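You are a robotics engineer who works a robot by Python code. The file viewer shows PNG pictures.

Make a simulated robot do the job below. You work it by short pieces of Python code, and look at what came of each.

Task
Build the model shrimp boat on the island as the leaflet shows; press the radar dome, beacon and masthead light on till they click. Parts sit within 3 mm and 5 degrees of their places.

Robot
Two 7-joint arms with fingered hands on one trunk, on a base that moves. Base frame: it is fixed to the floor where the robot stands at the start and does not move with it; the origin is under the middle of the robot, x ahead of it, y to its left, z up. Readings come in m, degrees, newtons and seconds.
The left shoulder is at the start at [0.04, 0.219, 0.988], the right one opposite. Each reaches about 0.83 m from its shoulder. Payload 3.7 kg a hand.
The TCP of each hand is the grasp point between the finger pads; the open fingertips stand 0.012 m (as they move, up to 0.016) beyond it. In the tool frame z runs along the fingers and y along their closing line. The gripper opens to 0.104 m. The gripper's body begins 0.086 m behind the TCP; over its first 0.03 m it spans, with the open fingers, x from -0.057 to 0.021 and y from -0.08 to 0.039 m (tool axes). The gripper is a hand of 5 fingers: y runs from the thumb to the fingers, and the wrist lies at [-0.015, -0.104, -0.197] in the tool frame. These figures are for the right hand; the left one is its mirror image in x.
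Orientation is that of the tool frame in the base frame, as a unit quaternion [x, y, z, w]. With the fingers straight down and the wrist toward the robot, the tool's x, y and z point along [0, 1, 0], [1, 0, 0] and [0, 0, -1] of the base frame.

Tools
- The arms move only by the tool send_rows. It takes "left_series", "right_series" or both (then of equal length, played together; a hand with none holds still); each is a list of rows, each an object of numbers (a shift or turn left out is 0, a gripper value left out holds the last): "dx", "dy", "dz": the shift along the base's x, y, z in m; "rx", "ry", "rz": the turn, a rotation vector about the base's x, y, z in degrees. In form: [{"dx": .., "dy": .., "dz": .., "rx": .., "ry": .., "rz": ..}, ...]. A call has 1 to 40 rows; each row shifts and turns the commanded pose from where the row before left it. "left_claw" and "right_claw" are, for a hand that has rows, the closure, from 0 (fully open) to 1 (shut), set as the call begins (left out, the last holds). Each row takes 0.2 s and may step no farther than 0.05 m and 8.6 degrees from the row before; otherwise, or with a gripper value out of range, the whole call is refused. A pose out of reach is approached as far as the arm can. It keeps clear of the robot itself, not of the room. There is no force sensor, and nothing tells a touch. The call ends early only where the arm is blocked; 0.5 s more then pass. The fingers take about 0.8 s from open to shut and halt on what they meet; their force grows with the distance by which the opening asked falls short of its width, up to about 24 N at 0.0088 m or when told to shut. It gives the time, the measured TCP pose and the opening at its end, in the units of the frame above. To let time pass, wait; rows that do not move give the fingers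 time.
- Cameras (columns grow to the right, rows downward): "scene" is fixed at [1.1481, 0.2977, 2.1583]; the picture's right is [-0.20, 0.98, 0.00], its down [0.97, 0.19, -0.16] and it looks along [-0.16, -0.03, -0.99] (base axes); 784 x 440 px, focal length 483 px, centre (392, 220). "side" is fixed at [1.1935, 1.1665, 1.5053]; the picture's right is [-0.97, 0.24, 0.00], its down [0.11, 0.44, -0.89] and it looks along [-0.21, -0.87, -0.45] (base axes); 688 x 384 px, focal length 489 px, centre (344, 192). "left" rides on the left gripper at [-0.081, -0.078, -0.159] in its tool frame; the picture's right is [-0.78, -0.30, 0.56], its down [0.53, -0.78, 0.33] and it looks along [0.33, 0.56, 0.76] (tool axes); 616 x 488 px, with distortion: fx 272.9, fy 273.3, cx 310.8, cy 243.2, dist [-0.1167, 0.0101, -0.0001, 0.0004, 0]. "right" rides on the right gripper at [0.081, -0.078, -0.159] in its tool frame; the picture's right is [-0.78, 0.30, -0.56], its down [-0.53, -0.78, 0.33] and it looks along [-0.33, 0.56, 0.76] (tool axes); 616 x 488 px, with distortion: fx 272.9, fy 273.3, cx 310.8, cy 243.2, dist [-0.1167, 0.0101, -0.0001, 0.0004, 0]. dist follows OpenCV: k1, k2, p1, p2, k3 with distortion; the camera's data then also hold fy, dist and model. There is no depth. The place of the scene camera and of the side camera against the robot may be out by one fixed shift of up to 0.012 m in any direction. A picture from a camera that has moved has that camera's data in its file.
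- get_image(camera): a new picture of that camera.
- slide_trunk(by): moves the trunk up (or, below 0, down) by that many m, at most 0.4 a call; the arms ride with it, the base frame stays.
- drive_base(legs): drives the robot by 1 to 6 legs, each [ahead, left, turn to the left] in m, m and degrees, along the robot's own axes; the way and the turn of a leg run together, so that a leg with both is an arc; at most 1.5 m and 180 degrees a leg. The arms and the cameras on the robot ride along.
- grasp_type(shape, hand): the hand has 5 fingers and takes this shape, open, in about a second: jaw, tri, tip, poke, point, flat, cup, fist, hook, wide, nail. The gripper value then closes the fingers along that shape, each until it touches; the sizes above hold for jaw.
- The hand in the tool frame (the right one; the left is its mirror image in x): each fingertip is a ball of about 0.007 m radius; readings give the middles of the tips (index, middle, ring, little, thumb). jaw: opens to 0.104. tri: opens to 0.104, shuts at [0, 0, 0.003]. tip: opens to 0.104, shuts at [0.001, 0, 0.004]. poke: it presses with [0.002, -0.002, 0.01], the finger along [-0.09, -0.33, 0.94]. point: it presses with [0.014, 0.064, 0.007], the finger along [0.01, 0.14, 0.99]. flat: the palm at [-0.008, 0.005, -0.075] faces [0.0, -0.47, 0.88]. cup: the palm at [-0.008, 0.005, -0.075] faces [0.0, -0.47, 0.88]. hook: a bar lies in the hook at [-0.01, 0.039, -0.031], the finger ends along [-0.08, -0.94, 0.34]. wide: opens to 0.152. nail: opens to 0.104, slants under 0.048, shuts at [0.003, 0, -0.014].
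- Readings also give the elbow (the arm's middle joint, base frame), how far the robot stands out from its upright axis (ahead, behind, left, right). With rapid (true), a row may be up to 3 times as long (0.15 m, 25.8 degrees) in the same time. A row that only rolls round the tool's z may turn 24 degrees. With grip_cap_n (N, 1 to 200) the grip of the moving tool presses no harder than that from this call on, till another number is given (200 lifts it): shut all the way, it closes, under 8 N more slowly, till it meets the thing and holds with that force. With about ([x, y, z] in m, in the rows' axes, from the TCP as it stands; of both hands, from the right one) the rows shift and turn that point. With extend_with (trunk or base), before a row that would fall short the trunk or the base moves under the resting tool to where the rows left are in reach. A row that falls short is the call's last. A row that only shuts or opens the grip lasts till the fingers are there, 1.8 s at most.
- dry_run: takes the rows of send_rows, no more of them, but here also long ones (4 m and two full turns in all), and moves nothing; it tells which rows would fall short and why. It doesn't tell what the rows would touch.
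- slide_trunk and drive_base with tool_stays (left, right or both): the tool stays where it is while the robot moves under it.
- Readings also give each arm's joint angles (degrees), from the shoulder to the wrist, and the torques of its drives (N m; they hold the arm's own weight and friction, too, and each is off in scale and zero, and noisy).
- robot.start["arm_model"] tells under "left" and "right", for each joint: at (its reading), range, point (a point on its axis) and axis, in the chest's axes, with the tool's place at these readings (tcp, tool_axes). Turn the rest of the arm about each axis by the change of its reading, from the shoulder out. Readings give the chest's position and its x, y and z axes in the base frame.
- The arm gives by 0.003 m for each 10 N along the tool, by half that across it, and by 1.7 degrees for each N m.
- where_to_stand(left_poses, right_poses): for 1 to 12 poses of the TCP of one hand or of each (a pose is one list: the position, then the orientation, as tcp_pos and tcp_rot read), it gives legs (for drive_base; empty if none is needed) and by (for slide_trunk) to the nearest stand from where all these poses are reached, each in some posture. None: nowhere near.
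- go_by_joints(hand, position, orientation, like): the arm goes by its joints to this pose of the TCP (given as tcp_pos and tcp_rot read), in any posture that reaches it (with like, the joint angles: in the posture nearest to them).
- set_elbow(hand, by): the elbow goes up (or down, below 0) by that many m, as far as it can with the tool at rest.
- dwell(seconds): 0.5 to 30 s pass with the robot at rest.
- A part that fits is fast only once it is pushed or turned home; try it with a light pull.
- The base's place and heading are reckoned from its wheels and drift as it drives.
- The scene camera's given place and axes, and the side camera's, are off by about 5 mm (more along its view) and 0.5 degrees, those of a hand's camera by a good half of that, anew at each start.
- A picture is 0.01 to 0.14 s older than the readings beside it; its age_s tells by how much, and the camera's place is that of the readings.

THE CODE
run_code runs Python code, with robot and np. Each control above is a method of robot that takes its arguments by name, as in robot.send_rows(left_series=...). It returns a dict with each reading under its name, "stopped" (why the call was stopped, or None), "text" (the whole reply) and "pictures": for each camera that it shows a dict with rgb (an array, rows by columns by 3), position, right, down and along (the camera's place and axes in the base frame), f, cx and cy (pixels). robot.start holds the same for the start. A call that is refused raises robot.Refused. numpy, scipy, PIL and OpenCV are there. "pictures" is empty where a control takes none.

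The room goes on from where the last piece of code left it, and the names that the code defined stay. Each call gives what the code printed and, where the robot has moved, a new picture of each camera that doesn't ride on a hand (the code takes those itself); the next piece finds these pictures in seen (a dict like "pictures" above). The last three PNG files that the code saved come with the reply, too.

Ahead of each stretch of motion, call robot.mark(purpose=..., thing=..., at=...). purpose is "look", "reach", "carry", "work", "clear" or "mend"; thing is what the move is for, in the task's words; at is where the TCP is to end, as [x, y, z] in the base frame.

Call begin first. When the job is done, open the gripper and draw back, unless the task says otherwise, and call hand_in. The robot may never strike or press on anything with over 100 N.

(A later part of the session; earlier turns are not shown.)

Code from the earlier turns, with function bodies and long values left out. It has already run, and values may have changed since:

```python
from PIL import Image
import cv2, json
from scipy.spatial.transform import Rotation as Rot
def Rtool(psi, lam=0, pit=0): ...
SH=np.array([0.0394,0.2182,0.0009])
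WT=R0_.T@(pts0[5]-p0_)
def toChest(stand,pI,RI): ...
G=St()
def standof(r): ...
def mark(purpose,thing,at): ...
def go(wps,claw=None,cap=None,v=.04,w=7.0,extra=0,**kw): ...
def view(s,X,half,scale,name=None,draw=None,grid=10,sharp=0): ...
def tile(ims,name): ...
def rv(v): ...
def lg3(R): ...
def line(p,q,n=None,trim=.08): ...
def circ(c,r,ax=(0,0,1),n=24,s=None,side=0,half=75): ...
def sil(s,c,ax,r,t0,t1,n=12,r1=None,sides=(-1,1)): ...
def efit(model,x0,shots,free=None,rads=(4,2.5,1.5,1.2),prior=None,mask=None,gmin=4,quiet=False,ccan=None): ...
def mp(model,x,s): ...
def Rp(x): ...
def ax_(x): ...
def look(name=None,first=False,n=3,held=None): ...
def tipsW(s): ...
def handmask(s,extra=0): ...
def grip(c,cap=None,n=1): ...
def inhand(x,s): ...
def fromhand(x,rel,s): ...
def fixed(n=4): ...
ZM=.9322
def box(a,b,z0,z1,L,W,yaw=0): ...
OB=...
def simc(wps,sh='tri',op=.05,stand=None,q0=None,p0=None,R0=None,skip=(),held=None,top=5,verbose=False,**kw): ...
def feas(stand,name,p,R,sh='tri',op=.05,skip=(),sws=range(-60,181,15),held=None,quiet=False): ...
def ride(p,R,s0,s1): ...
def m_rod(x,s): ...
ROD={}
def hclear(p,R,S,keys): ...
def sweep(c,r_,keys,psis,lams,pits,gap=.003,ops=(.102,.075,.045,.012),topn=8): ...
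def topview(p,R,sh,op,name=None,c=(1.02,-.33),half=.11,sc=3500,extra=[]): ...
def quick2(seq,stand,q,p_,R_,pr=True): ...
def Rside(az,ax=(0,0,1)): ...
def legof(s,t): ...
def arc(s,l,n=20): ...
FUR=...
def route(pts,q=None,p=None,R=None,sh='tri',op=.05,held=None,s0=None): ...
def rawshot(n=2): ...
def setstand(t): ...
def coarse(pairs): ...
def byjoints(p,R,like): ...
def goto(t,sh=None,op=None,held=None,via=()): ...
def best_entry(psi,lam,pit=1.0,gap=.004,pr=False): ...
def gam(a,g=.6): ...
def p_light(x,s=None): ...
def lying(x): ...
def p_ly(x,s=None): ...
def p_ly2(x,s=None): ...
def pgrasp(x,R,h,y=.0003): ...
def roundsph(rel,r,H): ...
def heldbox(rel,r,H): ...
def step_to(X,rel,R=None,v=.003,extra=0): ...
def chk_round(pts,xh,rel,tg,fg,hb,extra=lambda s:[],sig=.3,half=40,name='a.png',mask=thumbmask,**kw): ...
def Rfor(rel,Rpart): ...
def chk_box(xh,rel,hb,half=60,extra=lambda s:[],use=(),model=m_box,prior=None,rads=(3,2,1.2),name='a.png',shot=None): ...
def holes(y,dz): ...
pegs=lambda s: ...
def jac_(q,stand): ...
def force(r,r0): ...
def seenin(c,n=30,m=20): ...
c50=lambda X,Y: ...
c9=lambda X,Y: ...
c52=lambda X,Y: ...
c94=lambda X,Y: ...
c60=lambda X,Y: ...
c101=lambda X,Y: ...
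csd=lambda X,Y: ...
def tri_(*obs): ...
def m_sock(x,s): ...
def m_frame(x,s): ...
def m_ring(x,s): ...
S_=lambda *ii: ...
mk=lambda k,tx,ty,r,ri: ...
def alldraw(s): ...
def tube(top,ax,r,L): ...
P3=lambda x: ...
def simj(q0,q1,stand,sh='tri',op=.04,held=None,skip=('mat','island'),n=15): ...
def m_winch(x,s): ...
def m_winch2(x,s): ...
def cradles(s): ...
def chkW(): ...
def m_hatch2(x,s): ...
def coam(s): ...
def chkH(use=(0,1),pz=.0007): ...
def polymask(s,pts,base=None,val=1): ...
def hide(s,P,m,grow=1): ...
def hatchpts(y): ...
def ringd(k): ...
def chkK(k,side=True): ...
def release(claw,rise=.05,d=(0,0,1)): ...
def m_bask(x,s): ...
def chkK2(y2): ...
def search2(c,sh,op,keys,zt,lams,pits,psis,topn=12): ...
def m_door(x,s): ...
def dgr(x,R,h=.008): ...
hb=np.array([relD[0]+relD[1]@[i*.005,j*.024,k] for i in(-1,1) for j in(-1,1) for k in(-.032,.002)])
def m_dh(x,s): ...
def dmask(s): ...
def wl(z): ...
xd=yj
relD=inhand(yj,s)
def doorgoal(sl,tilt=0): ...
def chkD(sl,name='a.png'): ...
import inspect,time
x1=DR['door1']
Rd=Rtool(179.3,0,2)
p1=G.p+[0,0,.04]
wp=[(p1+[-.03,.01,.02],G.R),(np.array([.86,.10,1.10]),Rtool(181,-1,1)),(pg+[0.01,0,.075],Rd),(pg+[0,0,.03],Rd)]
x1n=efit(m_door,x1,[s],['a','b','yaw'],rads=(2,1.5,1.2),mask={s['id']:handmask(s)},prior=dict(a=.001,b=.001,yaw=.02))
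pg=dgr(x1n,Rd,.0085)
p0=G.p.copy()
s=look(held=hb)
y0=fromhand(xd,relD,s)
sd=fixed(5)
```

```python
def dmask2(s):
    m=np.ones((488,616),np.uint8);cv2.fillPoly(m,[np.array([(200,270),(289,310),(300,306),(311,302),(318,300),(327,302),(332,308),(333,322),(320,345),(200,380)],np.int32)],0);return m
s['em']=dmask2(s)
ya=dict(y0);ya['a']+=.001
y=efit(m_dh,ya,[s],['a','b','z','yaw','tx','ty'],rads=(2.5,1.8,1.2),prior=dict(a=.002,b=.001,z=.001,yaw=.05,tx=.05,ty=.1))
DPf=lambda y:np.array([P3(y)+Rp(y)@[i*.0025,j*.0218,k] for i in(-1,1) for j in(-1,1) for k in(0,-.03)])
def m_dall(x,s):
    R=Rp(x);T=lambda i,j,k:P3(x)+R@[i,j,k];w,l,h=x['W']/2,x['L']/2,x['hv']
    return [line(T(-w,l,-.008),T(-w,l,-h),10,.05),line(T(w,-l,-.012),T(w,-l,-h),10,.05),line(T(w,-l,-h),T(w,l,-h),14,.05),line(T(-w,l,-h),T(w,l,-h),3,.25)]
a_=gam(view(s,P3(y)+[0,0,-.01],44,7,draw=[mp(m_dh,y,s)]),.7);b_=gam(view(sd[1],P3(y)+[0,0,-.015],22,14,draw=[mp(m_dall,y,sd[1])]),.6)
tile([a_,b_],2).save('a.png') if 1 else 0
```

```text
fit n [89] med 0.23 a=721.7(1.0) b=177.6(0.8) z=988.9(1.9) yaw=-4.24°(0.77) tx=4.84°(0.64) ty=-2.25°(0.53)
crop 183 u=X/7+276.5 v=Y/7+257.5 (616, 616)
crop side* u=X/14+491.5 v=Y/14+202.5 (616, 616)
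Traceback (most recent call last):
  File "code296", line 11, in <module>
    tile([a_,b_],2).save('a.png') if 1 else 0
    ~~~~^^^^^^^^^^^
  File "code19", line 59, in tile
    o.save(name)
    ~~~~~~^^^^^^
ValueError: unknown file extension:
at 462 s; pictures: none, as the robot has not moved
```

```python
y=efit(m_dh,ya,[s],['a','b','z','yaw','tx','ty'],rads=(2.5,1.8,1.2),prior=dict(a=.001,b=.0005,z=.0003,yaw=.05,tx=.05,ty=.1))
a_=gam(view(s,P3(y)+[0,0,-.01],44,7,draw=[mp(m_dh,y,s)]),.7);b_=gam(view(sd[1],P3(y)+[0,0,-.015],22,14,draw=[mp(m_dall,y,sd[1])]),.6)
tile([a_,b_],'a.png')
print(y0)
```

```text
fit n [88] med 0.23 a=724.7(0.2) b=180.1(0.2) z=994.7(0.3) yaw=-4.14°(0.64) tx=4.13°(0.69) ty=-0.99°(0.37)
crop 183 u=X/7+275.5 v=Y/7+258.5 (616, 616)
crop side* u=X/14+491.5 v=Y/14+201.5 (616, 616)
{'a': np.float64(0.7232021022296553), 'b': np.float64(0.18054556528092847), 'z': np.float64(0.994709398509869), 'yaw': np.float64(-0.07448027894487465), 'tx': np.float64(-0.05890939498605373), 'ty': np.float64(0.03088599672046471), 'L': 0.0436, 'W': 0.005, 'hv': 0.03, 's1': 0.011037059447045482, 's2': 0.014965706066633439}
at 462 s; pictures: a.png
```

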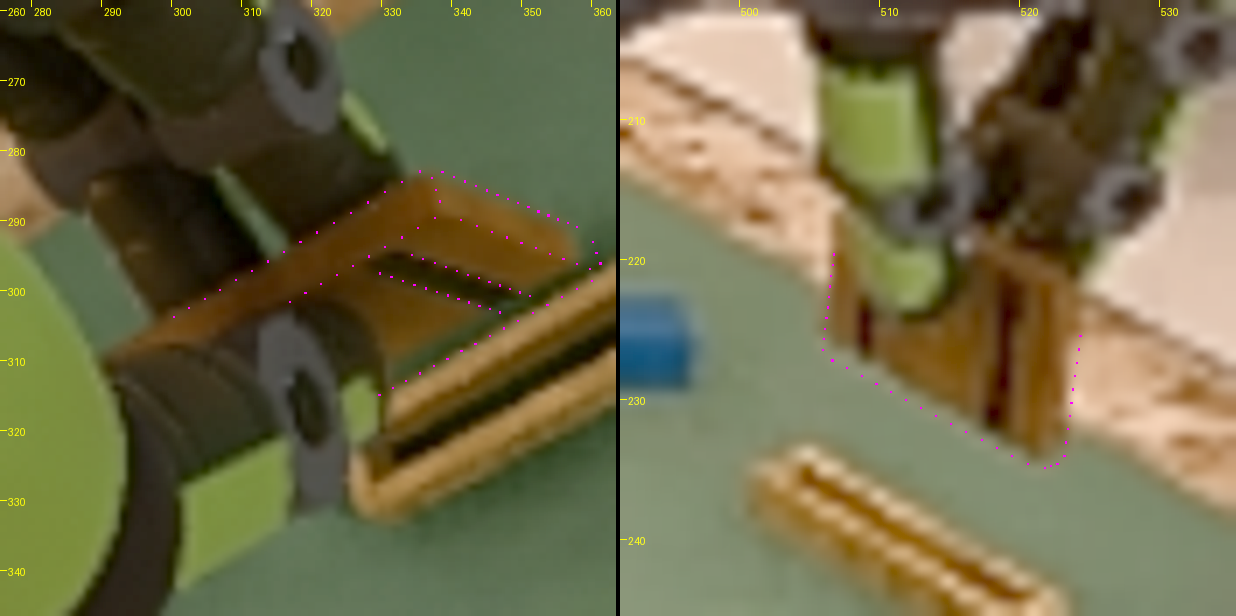

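```python
s['em']=polymask(s,[(329,312),(366,294),(380,330),(330,345)],dmask2(s),0)
ya=dict(y0);ya.update(a=.7247,b=.1801,tx=0.,ty=np.radians(-1))
for use in ([s],[s,sd[1]]):
    mm=lambda x,s:m_dh(x,s) if 'dist' in s else m_dall(x,s)
    y=efit(mm,ya,use,['a','b','z','yaw','tx','ty'],rads=(1.8,1.5,1.2),prior=dict(a=.001,b=.0005,z=.0004,yaw=.05,tx=.05,ty=.1))
a_=gam(view(s,P3(y)+[0,0,-.01],44,7,draw=[mp(m_dh,y,s)]),.7);b_=gam(view(sd[1],P3(y)+[0,0,-.015],22,14,draw=[mp(m_dall,y,sd[1])]),.6)
tile([a_,b_],'a.png')
```

```text
fit n [87] med 0.18 a=724.6(0.3) b=179.4(0.3) z=994.5(0.5) yaw=-2.59°(0.48) tx=-0.57°(0.59) ty=4.17°(0.30)
fit n [88, 37] med 0.18 a=724.7(0.2) b=179.5(0.2) z=994.9(0.4) yaw=-3.07°(0.44) tx=0.00°(0.57) ty=4.24°(0.27)
crop 183 u=X/7+274.5 v=Y/7+258.5 (616, 616)
crop side* u=X/14+491.5 v=Y/14+200.5 (616, 616)
at 462 s; pictures: a.png
```

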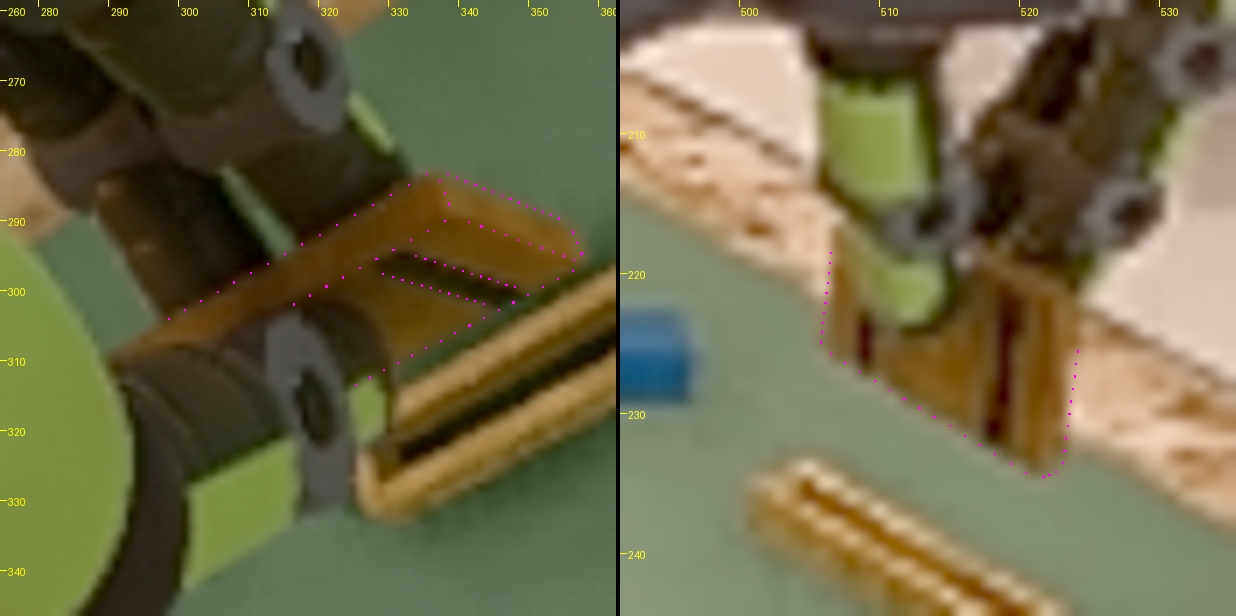

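```python
xd=y;relD=inhand(y,s);dmask=dmask2;print(relD)
OB.pop('door1')
Rg,tg=doorgoal('slP')
heldD=np.array([np.r_[relD[0]+relD[1]@[0,j*.019,k],.003] for j in np.linspace(-1,1,7) for k in(-.003,-.015,-.027)])
hb=np.array([relD[0]+relD[1]@[i*.0025,j*.0218,k] for i in(-1,1) for j in(-1,1) for k in(0,-.03)])
pgoal=tg+[0,0,.03]-Rg@relD[0];print(pgoal,angs(Rg) if 'angs' in globals() else '')
wp=[(G.p+[.005,-.003,.035],G.R),(np.array([.80,.12,1.075]),None),(pgoal+[-.025,.012,.028],Rg),(pgoal+[0,0,.007],Rg)]
wp[1]=(wp[1][0],rv(lg3(Rg@G.R.T)*.5)@G.R)
q,_,_=simc(wp,op=.003,held=heldD,skip=('mat','island'))
simc([(pgoal+[0,0,-.009],Rg)],op=.018,q0=q,p0=pgoal+[0,0,.007],R0=Rg,skip=('mat','island'));
```

```text
(array([ 0.    , -0.0027, -0.0053]), array([[ 0.0337, -0.9994,  0.0017],
       [-0.9988, -0.0337, -0.035 ],
       [ 0.035 , -0.0005, -0.9994]]))
[0.9193 0.0266 1.0509] 
rows 9 margin [50. 54. 43. 54. 87. 38. 73.] dmax 0.525 end q [120.  45.  84.  90. -75. -77. -99.] sw -64 | slP/held@8 7.0 hull/held@8 14.5 hatch/held@8 21.8 co/held@8 24.7 bkP/held@8 26.7
rows 1 margin [51. 69. 60. 54. 90. 39. 72.] dmax 0.458 end q [ 119.   46.   87.   90.  -74.  -76. -100.] sw -63 | hull/index@0 3.7 hatch/thumb@0 6.1 slP/thumb@0 7.7 co/thumb@0 10.6 knob/thumb@0 15.9
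at 462 s; pictures: none, as the robot has not moved
```

```python
mark('carry','first trawl door',pgoal+[0,0,-.0088])
go(wp,v=.035)
r00=G.last
y=chkD('slP');print(G.p,pgoal)
```

```text
t 464.1 stop None tcp [0.9196 0.0269 1.0596] [-178.      0.11   -2.2 ] err [0.3 0.3 1.7] w 0.0024 J [120.6, 44.2, 83.6, 91.8, -75.8, -77.4, -99.4] sw -64 d 0.453 leaf 0.406 stand [  1.498   0.492 138.202   1.222]
shot 184 {'g': 142, 'd': 141} med 0.16 sd [0.05 0.08 0.08] TCP [0.9208 0.0257 1.0589] [-178.07    0.14   -2.2 ] vs cmd [ 1.54 -0.95  0.97] [-0.04 -0.2   0.12]
fit n [45] med 0.14 a=923.2(0.2) b=26.0(0.3) z=1064.2(0.5) ty=-0.78°(0.66)
fit n [16] med 0.11 a=921.7(0.1) b=26.9(0.2) yaw=-0.51°(0.58)
rigid fwd/aft bottom [array([ 1.7 , -1.14,  7.99]), array([ 1.69, -1.14,  8.02])]
fit fwd/aft bottom [array([ 1.89, -0.85,  7.94]), array([ 1.89, -0.85,  7.97])]
crop 184 u=X/11+284.5 v=Y/11+256.5 (968, 968)
[0.9208 0.0257 1.0589] [0.9193 0.0266 1.0509]
at 464 s; pictures: scene, side, a.png
```

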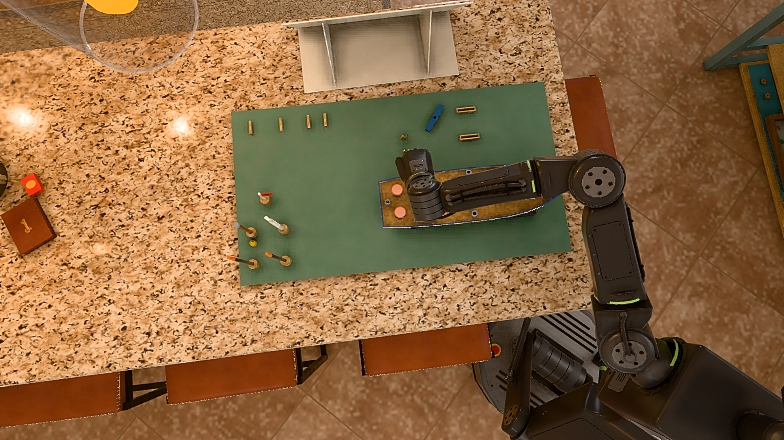

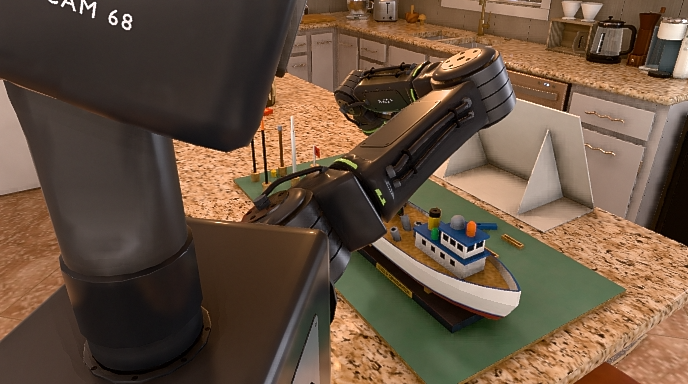

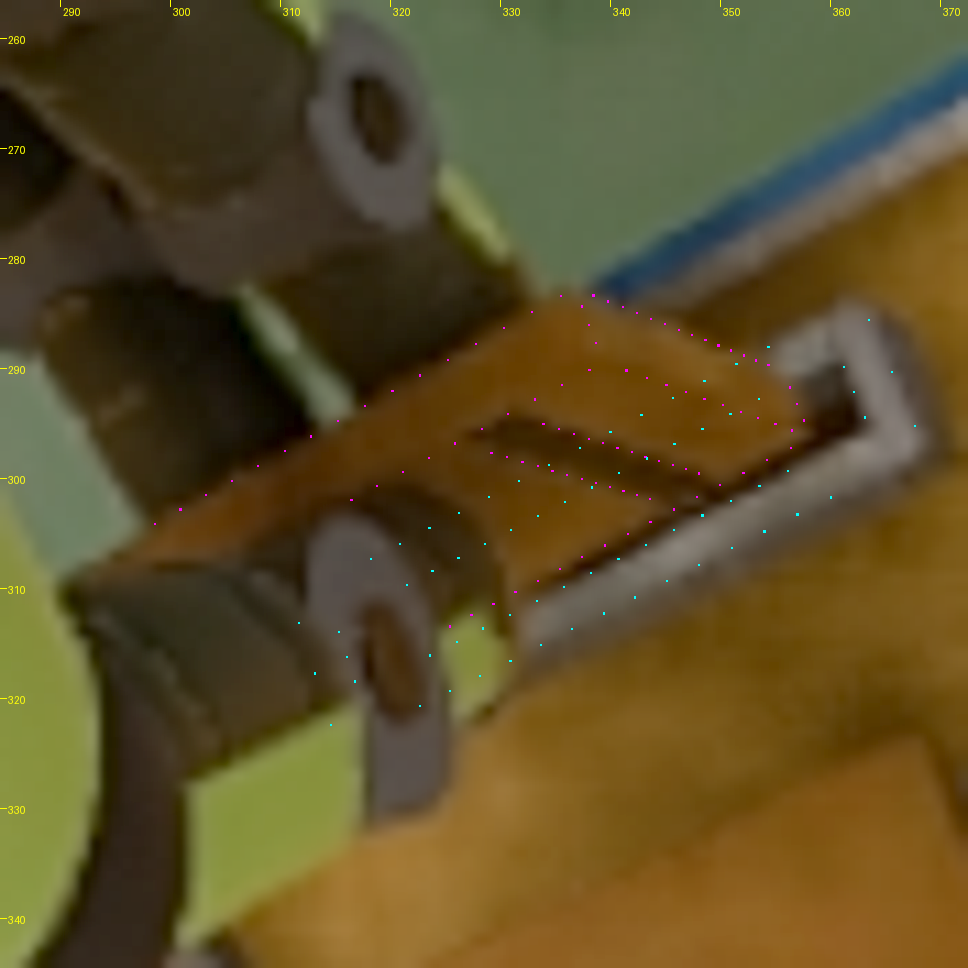

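```python
go([(G.p+[-.0013,.0007,-.0063],G.R)],v=.004)
y=chkD('slP');print(G.p,force(G.last,r00))
```

```text
t 465.0 stop None tcp [0.9198 0.0264 1.0528] [-178.01    0.14   -2.36] err [0.3 0.1 0.2] w 0.0024 J [121.6, 44.3, 84.6, 91.8, -76.4, -75.7, -99.9] sw -62 d 0.453 leaf 0.404 stand [  1.499   0.492 138.198   1.22 ]
shot 185 {'g': 133, 'd': 173} med 0.18 sd [0.05 0.06 0.07] TCP [0.9194 0.0266 1.0526] [-178.01    0.11   -2.24] vs cmd [-0.12  0.23 -0.05] [ 0.04 -0.04  0.06]
fit n [43] med 0.13 a=921.8(0.2) b=26.9(0.3) z=1057.9(0.5) ty=-0.50°(0.68)
fit n [8] med 0.09 a=921.9(0.3) b=26.7(0.2) yaw=-0.32°(0.58)
rigid fwd/aft bottom [array([ 0.06, -0.06,  1.65]), array([ 0.11, -0.06,  1.65])]
fit fwd/aft bottom [array([0.14, 0.22, 1.59]), array([0.19, 0.22, 1.59])]
crop 185 u=X/11+284.5 v=Y/11+256.5 (968, 968)
[0.9194 0.0266 1.0526] (array([0.7, 1.3, 2. ]), np.float64(1.5))
at 465 s; pictures: scene, side, a.png
```

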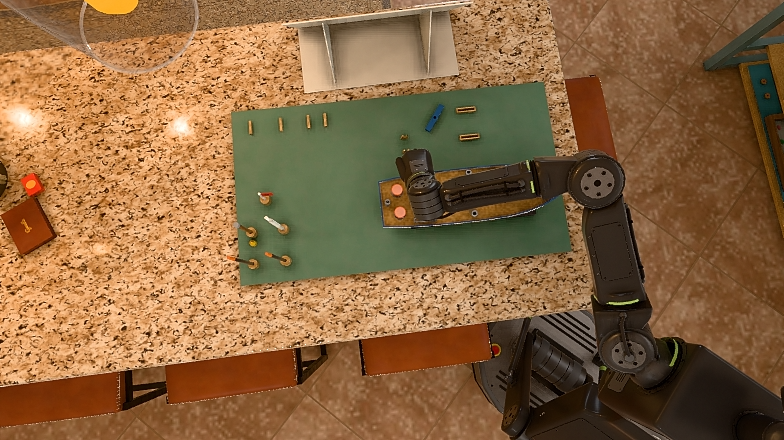

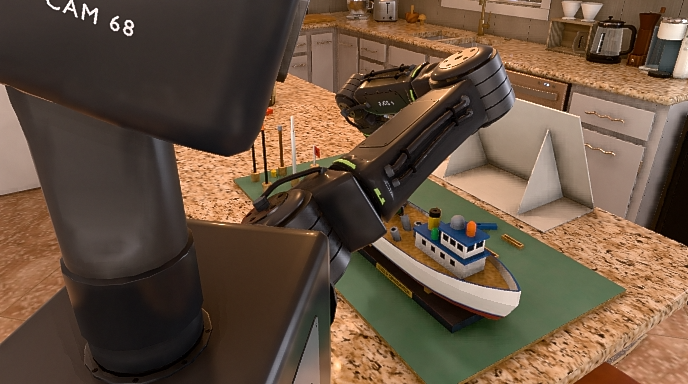

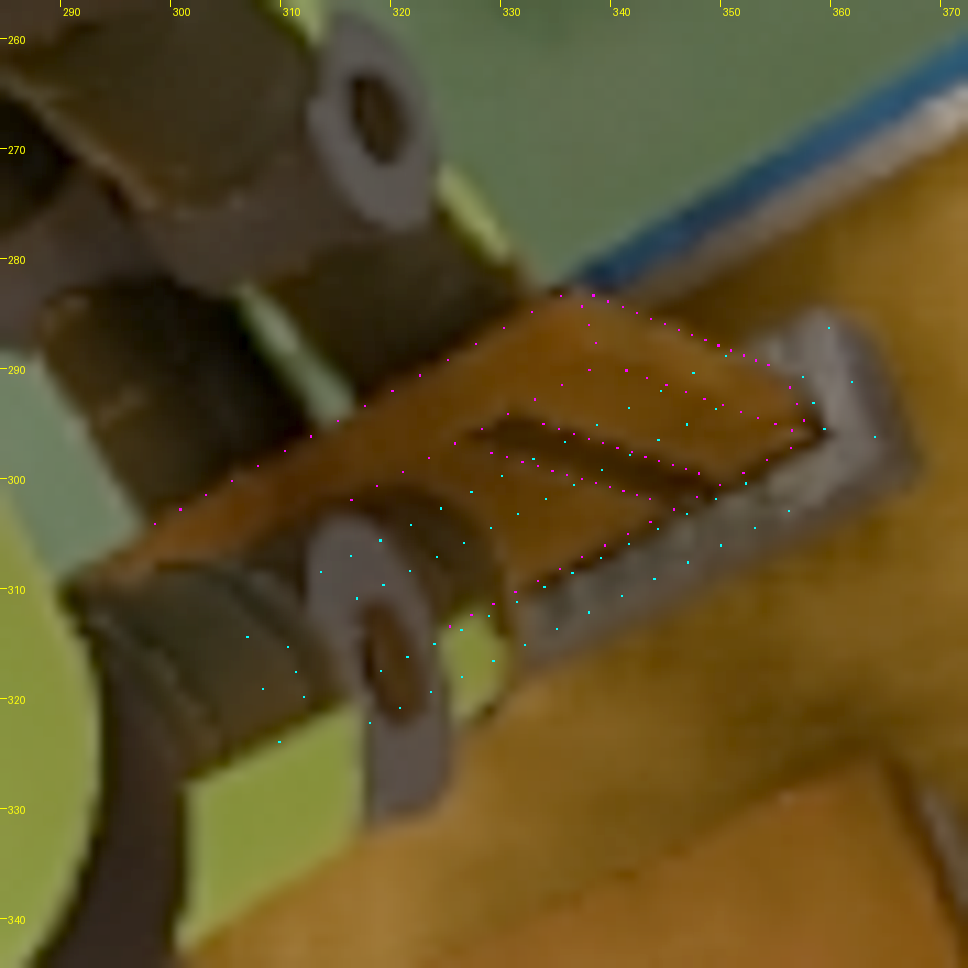

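```python
go([(G.p+[0,0,-.0052],G.R)],v=.003)
y=chkD('slP');print(G.p,force(G.last,r00))
```

```text
t 465.6 stop None tcp [0.9179 0.0281 1.0465] [-178.01    0.14   -2.36] err [-1.5  1.5 -0.9] w 0.0024 J [121.3, 44.5, 85.4, 92.0, -76.0, -75.2, -100.4] sw -62 d 0.453 leaf 0.404 stand [  1.499   0.492 138.199   1.221]
shot 186 {'g': 144, 'd': 188} med 0.14 sd [0.04 0.05 0.06] TCP [0.9194 0.0268 1.0477] [-178.      0.16   -2.3 ] vs cmd [-0.03  0.15  0.34] [-0.06 -0.06  0.01]
fit n [45] med 0.15 a=921.8(0.2) b=27.1(0.3) z=1053.0(0.5) ty=-0.37°(0.68)
fit n [9] med 0.16 a=921.6(0.2) b=27.2(0.2) yaw=-0.27°(0.56)
rigid fwd/aft bottom [array([ 0.37, -0.38, -3.22]), array([ 0.43, -0.38, -3.18])]
fit fwd/aft bottom [array([ 0.35, -0.13, -3.3 ]), array([ 0.4 , -0.13, -3.26])]
crop 186 u=X/11+284.5 v=Y/11+256.5 (968, 968)
[0.9194 0.0268 1.0477] (array([-0.9, -0.1, -0.5]), np.float64(0.1))
at 466 s; pictures: scene, side, a.png
```

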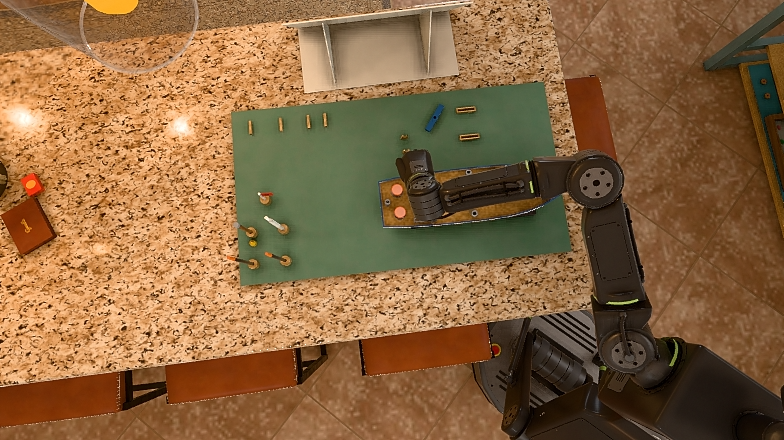

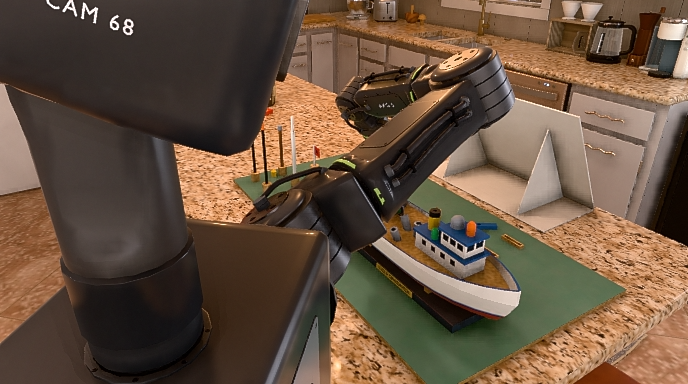

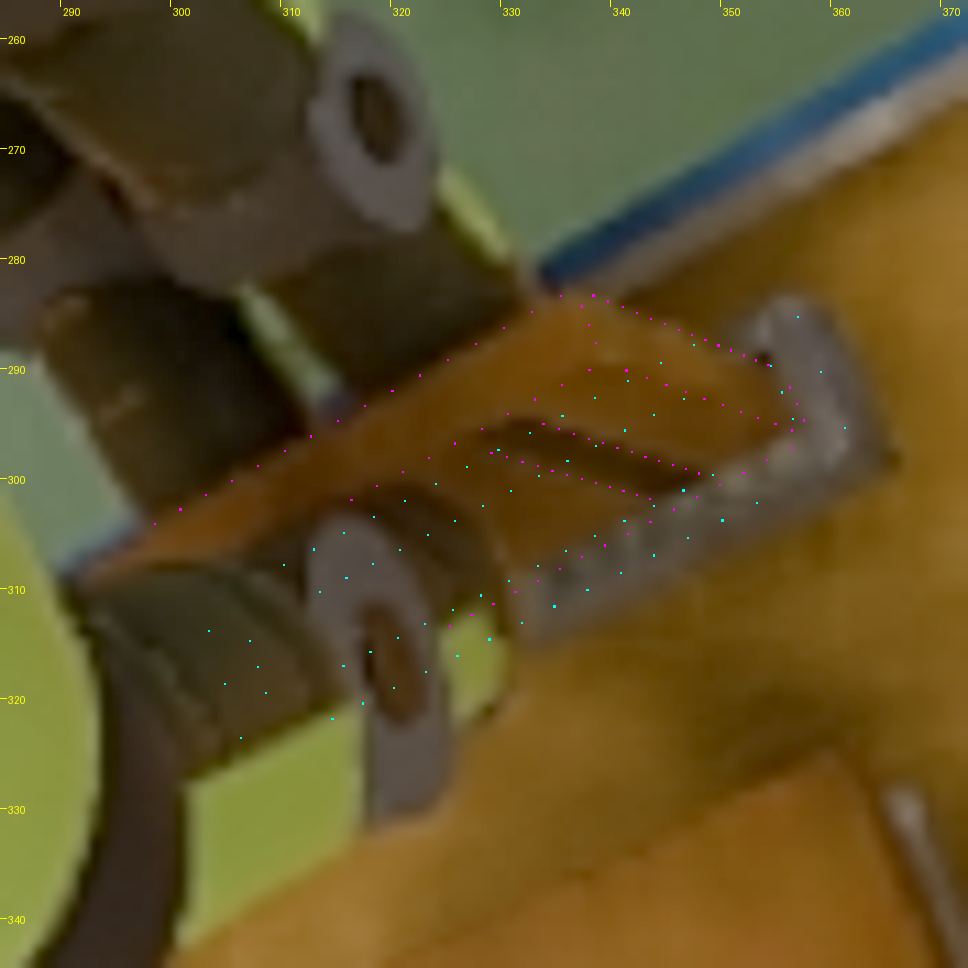

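```python
go([(G.p+[0,0,-.006],G.R)],v=.003)
y=chkD('slP');print(G.p,force(G.last,r00))
OB['door1']=box(.9218,0.0267,1.0175,1.0475,.005,.0436)
```

```text
t 466.7 stop None tcp [0.9195 0.027  1.0415] [-178.01    0.14   -2.36] err [ 0.1  0.2 -0.2] w 0.0026 J [120.9, 44.9, 86.4, 91.9, -75.6, -74.6, -100.9] sw -62 d 0.453 leaf 0.402 stand [  1.499   0.492 138.2     1.221]
shot 187 {'g': 134, 'd': 196} med 0.19 sd [0.04 0.05 0.06] TCP [0.9189 0.0269 1.0419] [-178.05    0.18   -2.29] vs cmd [-0.44  0.16  0.16] [-0.02  0.01 -0.05]
fit n [47] med 0.15 a=921.1(0.2) b=27.2(0.3) z=1047.2(0.5) ty=-1.93°(0.85)
fit n [1] med 0.01 a=921.8(1.0) b=27.0(0.3) yaw=-0.27°(0.57)
rigid fwd/aft bottom [array([-0.23, -0.1 , -9.07]), array([-0.21, -0.1 , -9.02])]
fit fwd/aft bottom [array([ 0.32,  0.09, -9.08]), array([ 0.33,  0.09, -9.02])]
crop 187 u=X/11+284.5 v=Y/11+255.5 (968, 968)
[0.9189 0.0269 1.0419] (array([-0.5, -1. , -2.6]), np.float64(-2.2))
at 467 s; pictures: scene, side, a.png
```

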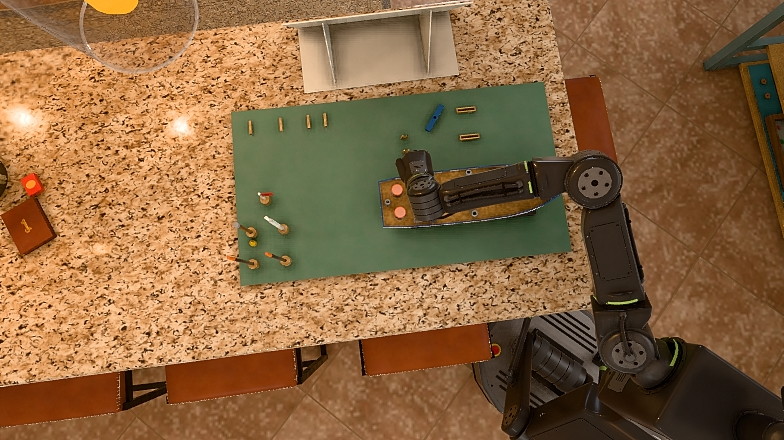

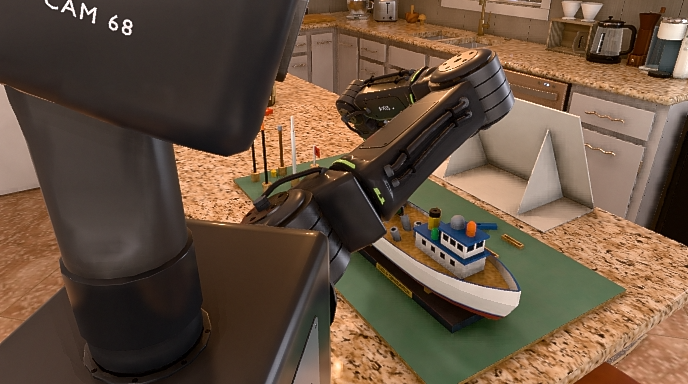

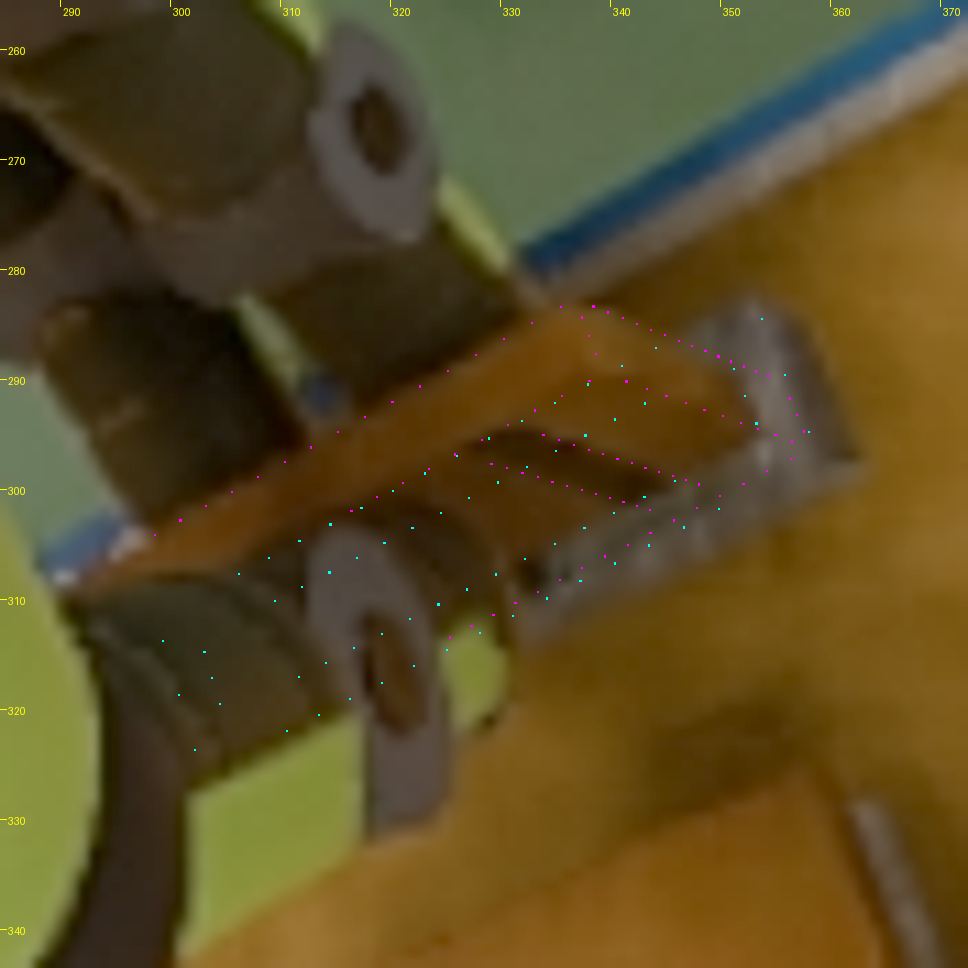

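```python
st=standof(G.last);print(st,FUR.keys());print({k:(np.round(v[1],3),np.round(v[-1],3)) for k,v in FUR.items()})
pm=np.array([.9889,-.3238,1.075])
for lam in (0,30,45,60,75,90,-45,-60,-90):
    best=[]
    for psi in range(150,330,5):
        R=Rtool(psi,lam,0);pc,Rc_=toChest(st,pm,R);best.append((round(np.linalg.norm(pc+Rc_@WT-SH),3),psi))
    print(lam,sorted(best)[:1])
```

```text
(np.float64(1.4986191815890821), np.float64(0.49157611363839615), 138.19947544338578, np.float64(1.2207)) dict_keys(['isl', 'endstool', 'st1', 'st2', 'table', 'counter'])
{'isl': (array([ 0.819, -1.2  ,  0.5  ]), array([0.441, 1.665, 0.5  ])), 'endstool': (array([0.73, 0.55, 0.5 ]), array([0.22, 0.17, 0.5 ])), 'st1': (array([1.3  , 0.012, 0.5  ]), array([0.13, 0.21, 0.5 ])), 'st2': (array([ 1.3  , -0.575,  0.5  ]), array([0.13 , 0.205, 0.5  ])), 'table': (array([1.15, 2.  , 0.5 ]), array([0.95, 0.5 , 0.5 ])), 'counter': (array([-1.03, -0.5 ,  0.5 ]), array([0.5, 2. , 0.5]))}
0 [(np.float64(0.654), 245)]
30 [(np.float64(0.623), 200)]
45 [(np.float64(0.591), 190)]
60 [(np.float64(0.564), 185)]
75 [(np.float64(0.549), 185)]
90 [(np.float64(0.55), 180)]
-45 [(np.float64(0.575), 295)]
-60 [(np.float64(0.554), 300)]
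-90 [(np.float64(0.558), 305)]
at 467 s; pictures: none, as the robot has not moved
```

```python
pm=np.array([.9889,-.3238,1.083]);ps=np.array([.9692,.1528,1.083+.0853])
sk=('mast','h_mast','mat','island','ms')
for stt in [(1.70,.15,125,1.221),(1.70,.10,120,1.221),(1.70,.05,115,1.221),(1.70,.2,130,1.221),(1.70,.15,110,1.221)]:
    print(stt)
    for psi in (200,215,230):
        feas(stt,' pick%d'%psi,pm,Rtool(psi,0,1.3),'tri',.025,skip=sk,sws=range(-105,-29,15))
    for psi in (170,185,200):
        feas(stt,' place%d'%psi,ps,Rtool(psi,0,1.3),'tri',.025,skip=sk,sws=range(-105,-29,15))
```

```text
(1.7, 0.15, 125, 1.221)
 pick200 d 0.541 sw [-105] [-30] best -75 49 out2 98 [120.  64.  73.  63. -73. -66. -61.] | hand out2/thumb 31 boomcap/little 49 boom/little 49
 pick215 d 0.531 sw [-105] [-30] best -75 54 out2 103 [116.  59.  77.  67. -79. -57. -46.] | hand out2/thumb 38 boomcap/middle 46 boom/middle 47
 pick230 d 0.530 sw [-105] [-30] best -75 56 out2 111 [114.  56.  79.  67. -90. -51. -25.] | hand out2/little 38 boomcap/middle 40 boom/middle 41
 place170 d 0.452 sw [-105] [-30] best -105 27 dome 234 [ 93.   5.  67.  92. -65. -88. -48.] | hand funnel/index 72 dome/index 88 whroof/index 96
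 place185 d 0.452 sw [-105] [-30] best -30 25 dome 246 [ 143.    5.  122.   92. -139.  -28.  -14.] | hand funnel/index 73 dome/index 92 red/index 98
 place200 d 0.461 sw [-105] [-45] best -45 22 dome 238 [ 133.   -1.  114.   90. -139.  -35.    5.] | hand funnel/thumb 73 dome/thumb 92 green/thumb 98
(1.7, 0.1, 120, 1.221)
 pick200 d 0.515 sw [-105] [-30] best -75 49 out2 98 [120.  62.  72.  73. -72. -66. -65.] | hand out2/thumb 31 boomcap/little 49 boom/little 49
 pick215 d 0.506 sw [-105] [-30] best -75 53 out2 103 [117.  58.  75.  76. -78. -58. -49.] | hand out2/thumb 38 boomcap/middle 46 boom/middle 47
 pick230 d 0.506 sw [-105] [-30] best -75 55 out2 111 [115.  55.  78.  76. -89. -50. -28.] | hand out2/little 38 boomcap/middle 40 boom/middle 41
 place170 d 0.451 sw [-105] [-30] best -105 28 dome 238 [ 93.   5.  66.  93. -66. -86. -44.] | hand funnel/index 72 dome/index 88 whroof/index 96
 place185 d 0.453 sw [-105] [-30] best -105 24 dome 237 [ 93.   1.  67.  92. -76. -79. -28.] | hand funnel/index 73 dome/index 92 red/index 98
 place200 d 0.463 sw [-105] [-45] best -105 22 dome 233 [ 93.  -1.  67.  89. -87. -75.  -9.] | hand funnel/thumb 73 dome/thumb 92 green/thumb 98
(1.7, 0.05, 115, 1.221)
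 pick200 d 0.491 sw [-105] [-30] best -75 48 out2 98 [120.  60.  71.  81. -71. -67. -67.] | hand out2/thumb 31 boomcap/little 49 boom/little 49
 pick215 d 0.483 sw [-105] [-30] best -75 53 out2 103 [117.  56.  74.  83. -77. -57. -50.] | hand out2/thumb 38 boomcap/middle 46 boom/middle 47
 pick230 d 0.485 sw [-105] [-30] best -75 55 out2 111 [115.  53.  77.  83. -88. -50. -29.] | hand out2/little 38 boomcap/middle 40 boom/middle 41
 place170 d 0.453 sw [-105] [-30] best -105 29 dome 242 [ 93.   6.  66.  92. -68. -84. -40.] | hand funnel/index 72 dome/index 88 whroof/index 96
 place185 d 0.457 sw [-105] [-30] best -105 26 dome 240 [ 93.   3.  67.  91. -78. -78. -23.] | hand funnel/index 73 dome/index 92 red/index 98
 place200 d 0.470 sw [-105] [-45] best -105 24 dome 235 [ 94.   1.  67.  87. -90. -75.  -4.] | hand funnel/thumb 73 dome/thumb 92 green/thumb 98
(1.7, 0.2, 130, 1.221)
 pick200 d 0.570 sw [-105] [-30] best -75 48 out2 98 [120.  67.  73.  50. -75. -65. -56.] | hand out2/thumb 31 boomcap/little 49 boom/little 49
 pick215 d 0.559 sw [-105] [-30] best -75 53 out2 103 [116.  62.  78.  55. -82. -57. -41.] | hand out2/thumb 38 boomcap/middle 46 boom/middle 47
 pick230 d 0.557 sw [-105] [-30] best -90 54 out2 111 [100.  60.  78.  56. -80. -59. -20.] | hand out2/little 38 boomcap/middle 40 boom/middle 41
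 place170 d 0.457 sw [-105] [-30] best -30 27 funnel 252 [ 143.    7.  120.   91. -117.  -36.  -51.] | hand funnel/index 72 dome/index 88 whroof/index 96
 place185 d 0.455 sw [-105] [-30] best -30 25 dome 246 [ 143.    5.  122.   91. -134.  -29.  -22.] | hand funnel/index 73 dome/index 92 red/index 98
 place200 d 0.462 sw [-105] [-30] best -45 21 dome 238 [ 133.   -2.  115.   90. -134.  -35.   -2.] | hand funnel/thumb 73 dome/thumb 92 green/thumb 98
(1.7, 0.15, 110, 1.221)
 pick200 d 0.567 sw [-105] [-105] best -105 37 out2 98 [107.  93.  57.  51. -49. -78. -53.] | hand out2/thumb 31 boomcap/little 49 boom/little 49
 pick215 d 0.555 sw [-105] [-30] best -105 34 out2 103 [ 51.  87. 113.  57. -56. -72. -40.] | hand out2/thumb 38 boomcap/middle 46 boom/middle 47
 pick230 d 0.551 sw [-105] [-30] best -105 48 out2 111 [ 72.  84.  92.  59. -66. -67. -23.] | hand out2/little 38 boomcap/middle 40 boom/middle 41
 place170 d 0.431 sw [-105] [-30] best -75 40 funnel 252 [115.  17.  78.  98. -80. -72. -63.] | hand funnel/index 72 dome/index 88 whroof/index 96
 place185 d 0.428 sw [-105] [-30] best -90 39 dome 241 [104.  16.  72.  99. -79. -74. -45.] | hand funnel/index 73 dome/index 92 red/index 98
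 place200 d 0.433 sw [-105] [-30] best -105 37 dome 225 [ 93.  17.  65.  97. -80. -78. -24.] | hand funnel/thumb 73 dome/thumb 92 green/thumb 98
at 467 s; pictures: none, as the robot has not moved
```

```python
M3=(1.70,.15,125,1.221);st=standof(G.last)
Rm=Rtool(215,0,1.3);pre=pm+[0,0,.11]
pt,Rt=ride(pre+[.03,.03,0],Rm,M3,st);print(pt,Rot.from_matrix(Rt).as_euler('zyx',degrees=True))
p1=G.p+[0,0,.04]
q,_,_=simc([(p1,G.R)],op=.018,skip=('mat','island'),v=.02)
wp=[(p1+[0,-.01,.04],G.R),(pt,Rt)]
q,_,_=simc(wp,op=.025,q0=q,p0=p1,R0=G.R,skip=('mat','island'))
for via in [(1.70,.37,131),(1.68,.39,131),(1.72,.34,130),(1.745,.27,113)]:
    print(via);route([via,M3[:3]],q=q,p=pt,R=Rt,op=.025)
print(G.last['text'][-900:])
```

```text
[ 0.9369 -0.096   1.1927] [ 41.7932  -0.8665 179.0308]
rows 4 margin [47. 66. 61. 54. 86. 37. 73.] dmax 0.462 end q [123.  43.  81.  89. -78. -78. -96.] sw -64 | door1/thumb@0 3.2 hull/index@0 6.8 hatch/thumb@0 8.6 slP/thumb@0 10.5 co/thumb@0 13.4
rows 9 margin [44. 66. 70. 57. 80. 34. 78.] dmax 0.514 end q [125.  51.  59.  73. -84. -70. -44.] sw -79 | door1/thumb@0 37.6 knob/thumb@0 46.7 hatch/thumb@0 52.3 hull/index@0 54.2 winch/thumb@0 56.3
(1.7, 0.37, 131)
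[-0.228 -0.058 -7.199] base centre to isl 0.240 | arm ('fs', 'thumb') 140 hand ends [ 1.07 -0.14  1.19]
[-0.173  0.136 -6.   ] base centre to st1 0.270 | arm ('mast', 'middle') 62 hand ends [ 1.02 -0.29  1.19]
(1.68, 0.39, 131)
[-0.2   -0.058 -7.199] base centre to isl 0.240 | arm ('fs', 'thumb') 139 hand ends [ 1.05 -0.12  1.19]
[-0.202  0.132 -6.   ] base centre to st1 0.266 | arm ('mast', 'middle') 62 hand ends [ 1.02 -0.29  1.19]
(1.72, 0.34, 130)
[-0.263 -0.054 -8.199] base centre to isl 0.240 | arm ('out2', 'middle') 139 hand ends [ 1.08 -0.16  1.19]
[-0.139  0.132 -5.   ] base centre to st1 0.270 | arm ('mast', 'middle') 62 hand ends [ 1.02 -0.29  1.19]
(1.745, 0.27, 113)
[ -0.326  -0.072 -25.199] base centre to isl 0.240 | arm ('door2', 'thumb') 136 hand ends [ 0.99 -0.02  1.19]
[-0.083  0.098 12.   ] base centre to st1 0.270 | arm ('mast', 'middle') 62 hand ends [ 1.02 -0.29  1.19]
4.6, -100.9]
left_joint torques: [4.91, -5.76, -5.53, -1.74, 0.38, -0.01, -0.01]
left_elbow: [0.8748, 0.5613, 1.3311]
right_tcp_pos: [0.9096, 1.1396, 1.2549]
right_tcp_rot: [-0.493, 0.827, 0.111, -0.248]
right_gripper_width: 0.1039
right_shape: jaw
right_fingertips: [[0.006, 0.0578, 0.0034], [-0.0106, 0.0592, 0.0043], [-0.0278, 0.0592, 0.0], [-0.0427, 0.0569, -0.0189], [-0.0004, -0.059, 0.0017]]
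right_joint angles: [130.3, 45.6, -95.0, 134.4, -118.0, 77.5, -74.3]
right_joint torques: [9.7, -2.96, 4.26, -4.69, -1.17, -0.02, -0.09]
right_elbow: [1.2552, 1.3641, 1.3725]
left joints allow a turn about the tool's z of: [90.0, -180.0]
trunk travel left (down, up): [-0.459, 0.013]
robot x, y, heading: [1.2701, 0.8812, 154.6]
stands out: [0.5, 0.3, 0.793, 0.495]
chest position: [1.2671, 0.8784, 1.2207]
chest axes: [[-0.9025, 0.4306, -0.0011], [-0.4306, -0.9025, -0.0013], [-0.0016, -0.0007, 1.0]]
at 467 s; pictures: none, as the robot has not moved
```

```python
mark('clear','first trawl door',p1)
release(0.82,0.04)
mark('reach','mast',pm)
go(wp,claw=.74)
r=goto(M3[:3],via=[(1.70,.37,131)])
s=look(first=True)
print(standof(G.last))
Image.fromarray(s['rgb']).save('a.png')
```

```text
t 469.0 stop None tcp [0.9183 0.0268 1.0822] [-178.01    0.14   -2.36] err [-0.7 -0.1  0.3] w 0.0201 J [122.6, 43.0, 80.2, 90.8, -78.0, -78.8, -96.8] sw -64 d 0.457 leaf 0.409 stand [  1.499   0.492 138.199   1.221]
t 471.2 stop None tcp [ 0.9382 -0.0954  1.1908] [-131.7    0.1    1.5] err [ 1.3  0.7 -1.9] w 0.0277 J [124.1, 49.9, 58.8, 75.8, -83.0, -70.4, -45.6] sw -80 d 0.506 leaf 0.442 stand [  1.499   0.492 138.199   1.221]
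[-0.228 -0.058 -7.199] base centre to isl 0.240 | arm ('fs', 'thumb') 139 hand ends [ 1.07 -0.14  1.19]
[-0.173  0.136 -6.   ] base centre to st1 0.270 | arm ('mast', 'middle') 62 hand ends [ 1.02 -0.29  1.19]
drive t 474.8 None 
t 474.8 stop None tcp [ 1.0118 -0.2825  1.1916] [-145.19   -0.05    1.6 ] err [0. 0. 0.] w 0.0277 J [124.2, 49.8, 58.7, 75.8, -82.9, -70.4, -45.7] sw -80 d 0.506 leaf 0.520 stand [  1.688   0.157 124.699   1.222]
shot 188 {'g': 546, 'd': 0} med 0.08 sd [0.13 0.13 0.09] TCP [ 1.0186 -0.2957  1.1906] [-145.09   -0.04    1.56] vs cmd [-3.97 -6.62 -1.03] [ 0.02 -0.03  0.1 ]
(np.float64(1.6943448194573), np.float64(0.14511722472467284), 124.76971098122338, np.float64(1.2214999999999998))
at 475 s; pictures: scene, side, a.png
```

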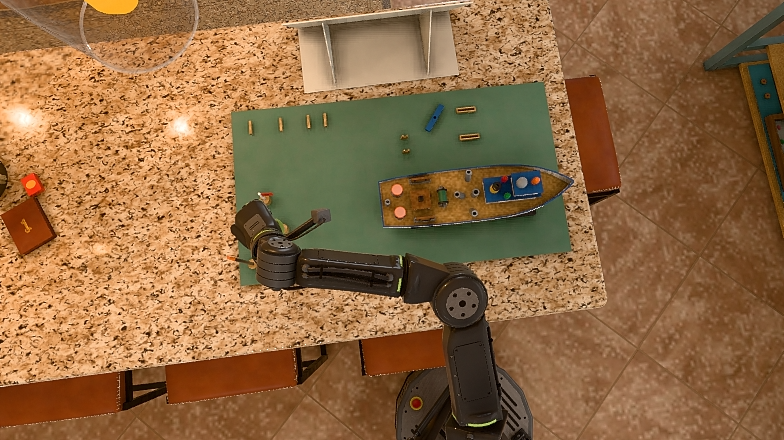

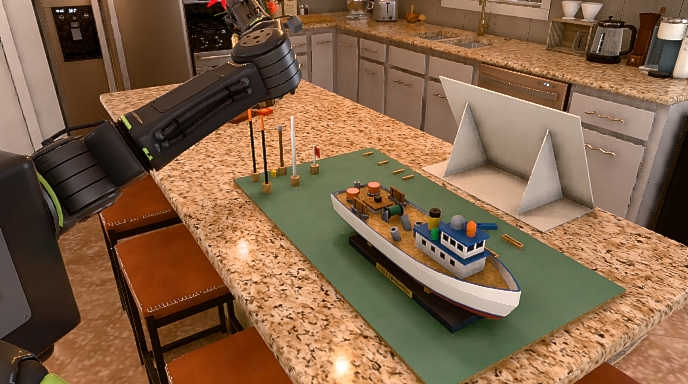

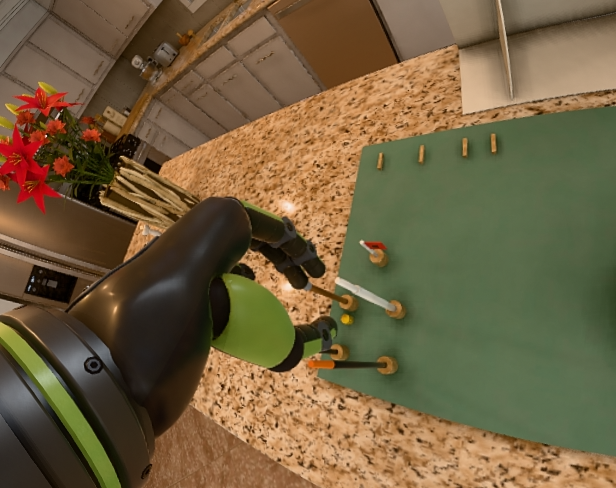

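```python
sM0=s
sc_,sd_=fixed(5)
xm=efit(m_rod,ROD['mast'],[s],['a','b','r'],rads=(2,1.5,1.2),mask={s['id']:handmask(s)})
a_=gam(view(s,[.9889,-.3238,1.04],(55,40),7,draw=[mp(m_rod,ROD['mast'],s),np.array([[.9889,-.3238,1.122],[.9889,-.3238,1.087]])]),.8)
b_=gam(view(sd_,[.969,.04,1.03],(45,35),7),.8)
tile([a_,b_],'a.png')
```

```text
fit n [60] med 0.13 a=989.2(16.0) b=-323.9(47.3) r=5.1(1.7)
crop 188 u=X/7+313.5 v=Y/7+255.5 (770, 560)
crop side* u=X/7+336.5 v=Y/7+169.5 (630, 490)
at 475 s; pictures: a.png
```

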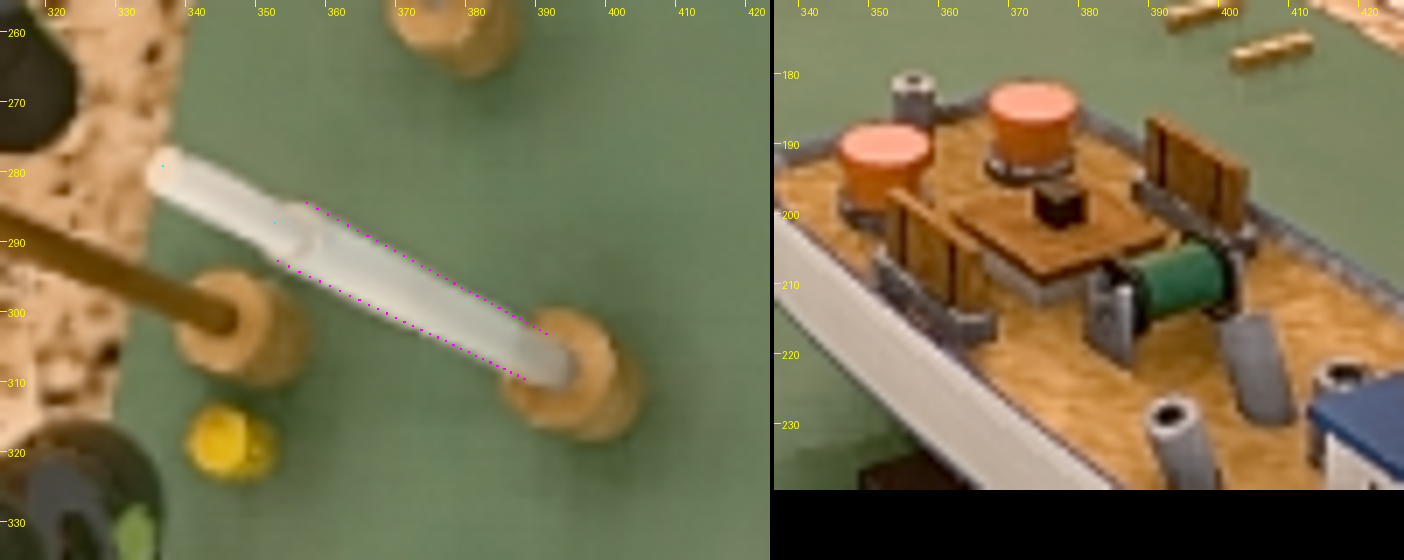

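```python
def m_mast(x,s):
    ax=ax_(x);c=P3(x)   # c = bottom centre
    o=sil(s,c,ax,x['r'],x['t0'],x['Ls']-.004,26)+sil(s,c,ax,x['r2'],x['Ls']+.008,x['L']-.002,10)
    o+=[circ(c+ax*x['L'],x['r2'],ax,14,s,-1,60)]
    if 'dist' in s: o+=[circ(c+ax*x['Ls'],x['r'],ax,20,s,1,70)]
    return o
xM=dict(a=.9889,b=-.3238,z=ZM,tx=0.,ty=0.,r=.005,r2=.0035,t0=.04,Ls=.15,L=.19)
xM=efit(m_mast,xM,[s,sd_],['a','b','r','r2','Ls','L','tx','ty'],rads=(2,1.5,1.2),mask={s['id']:handmask(s)},prior=dict(a=.0005,b=.0005,tx=.01,ty=.01))
a_=gam(view(s,[.9889,-.3238,1.08],(30,22),12,draw=[mp(m_mast,xM,s)]),1.5)
b_=gam(view(sd_,[.9889,-.3238,1.08],(18,22),12,draw=[mp(m_mast,xM,sd_)]),1.3)
tile([a_,b_],'a.png')
```

```text
fit n [88, 75] med 0.10 a=989.2(0.2) b=-323.8(0.5) r=5.0(0.1) r2=3.6(0.1) Ls=153.1(1.1) L=191.0(0.8) tx=-0.54°(0.22) ty=0.24°(0.10)
crop 188 u=X/12+324.5 v=Y/12+265.5 (720, 528)
crop side* u=X/12+273.5 v=Y/12+108.5 (432, 528)
at 475 s; pictures: a.png
```

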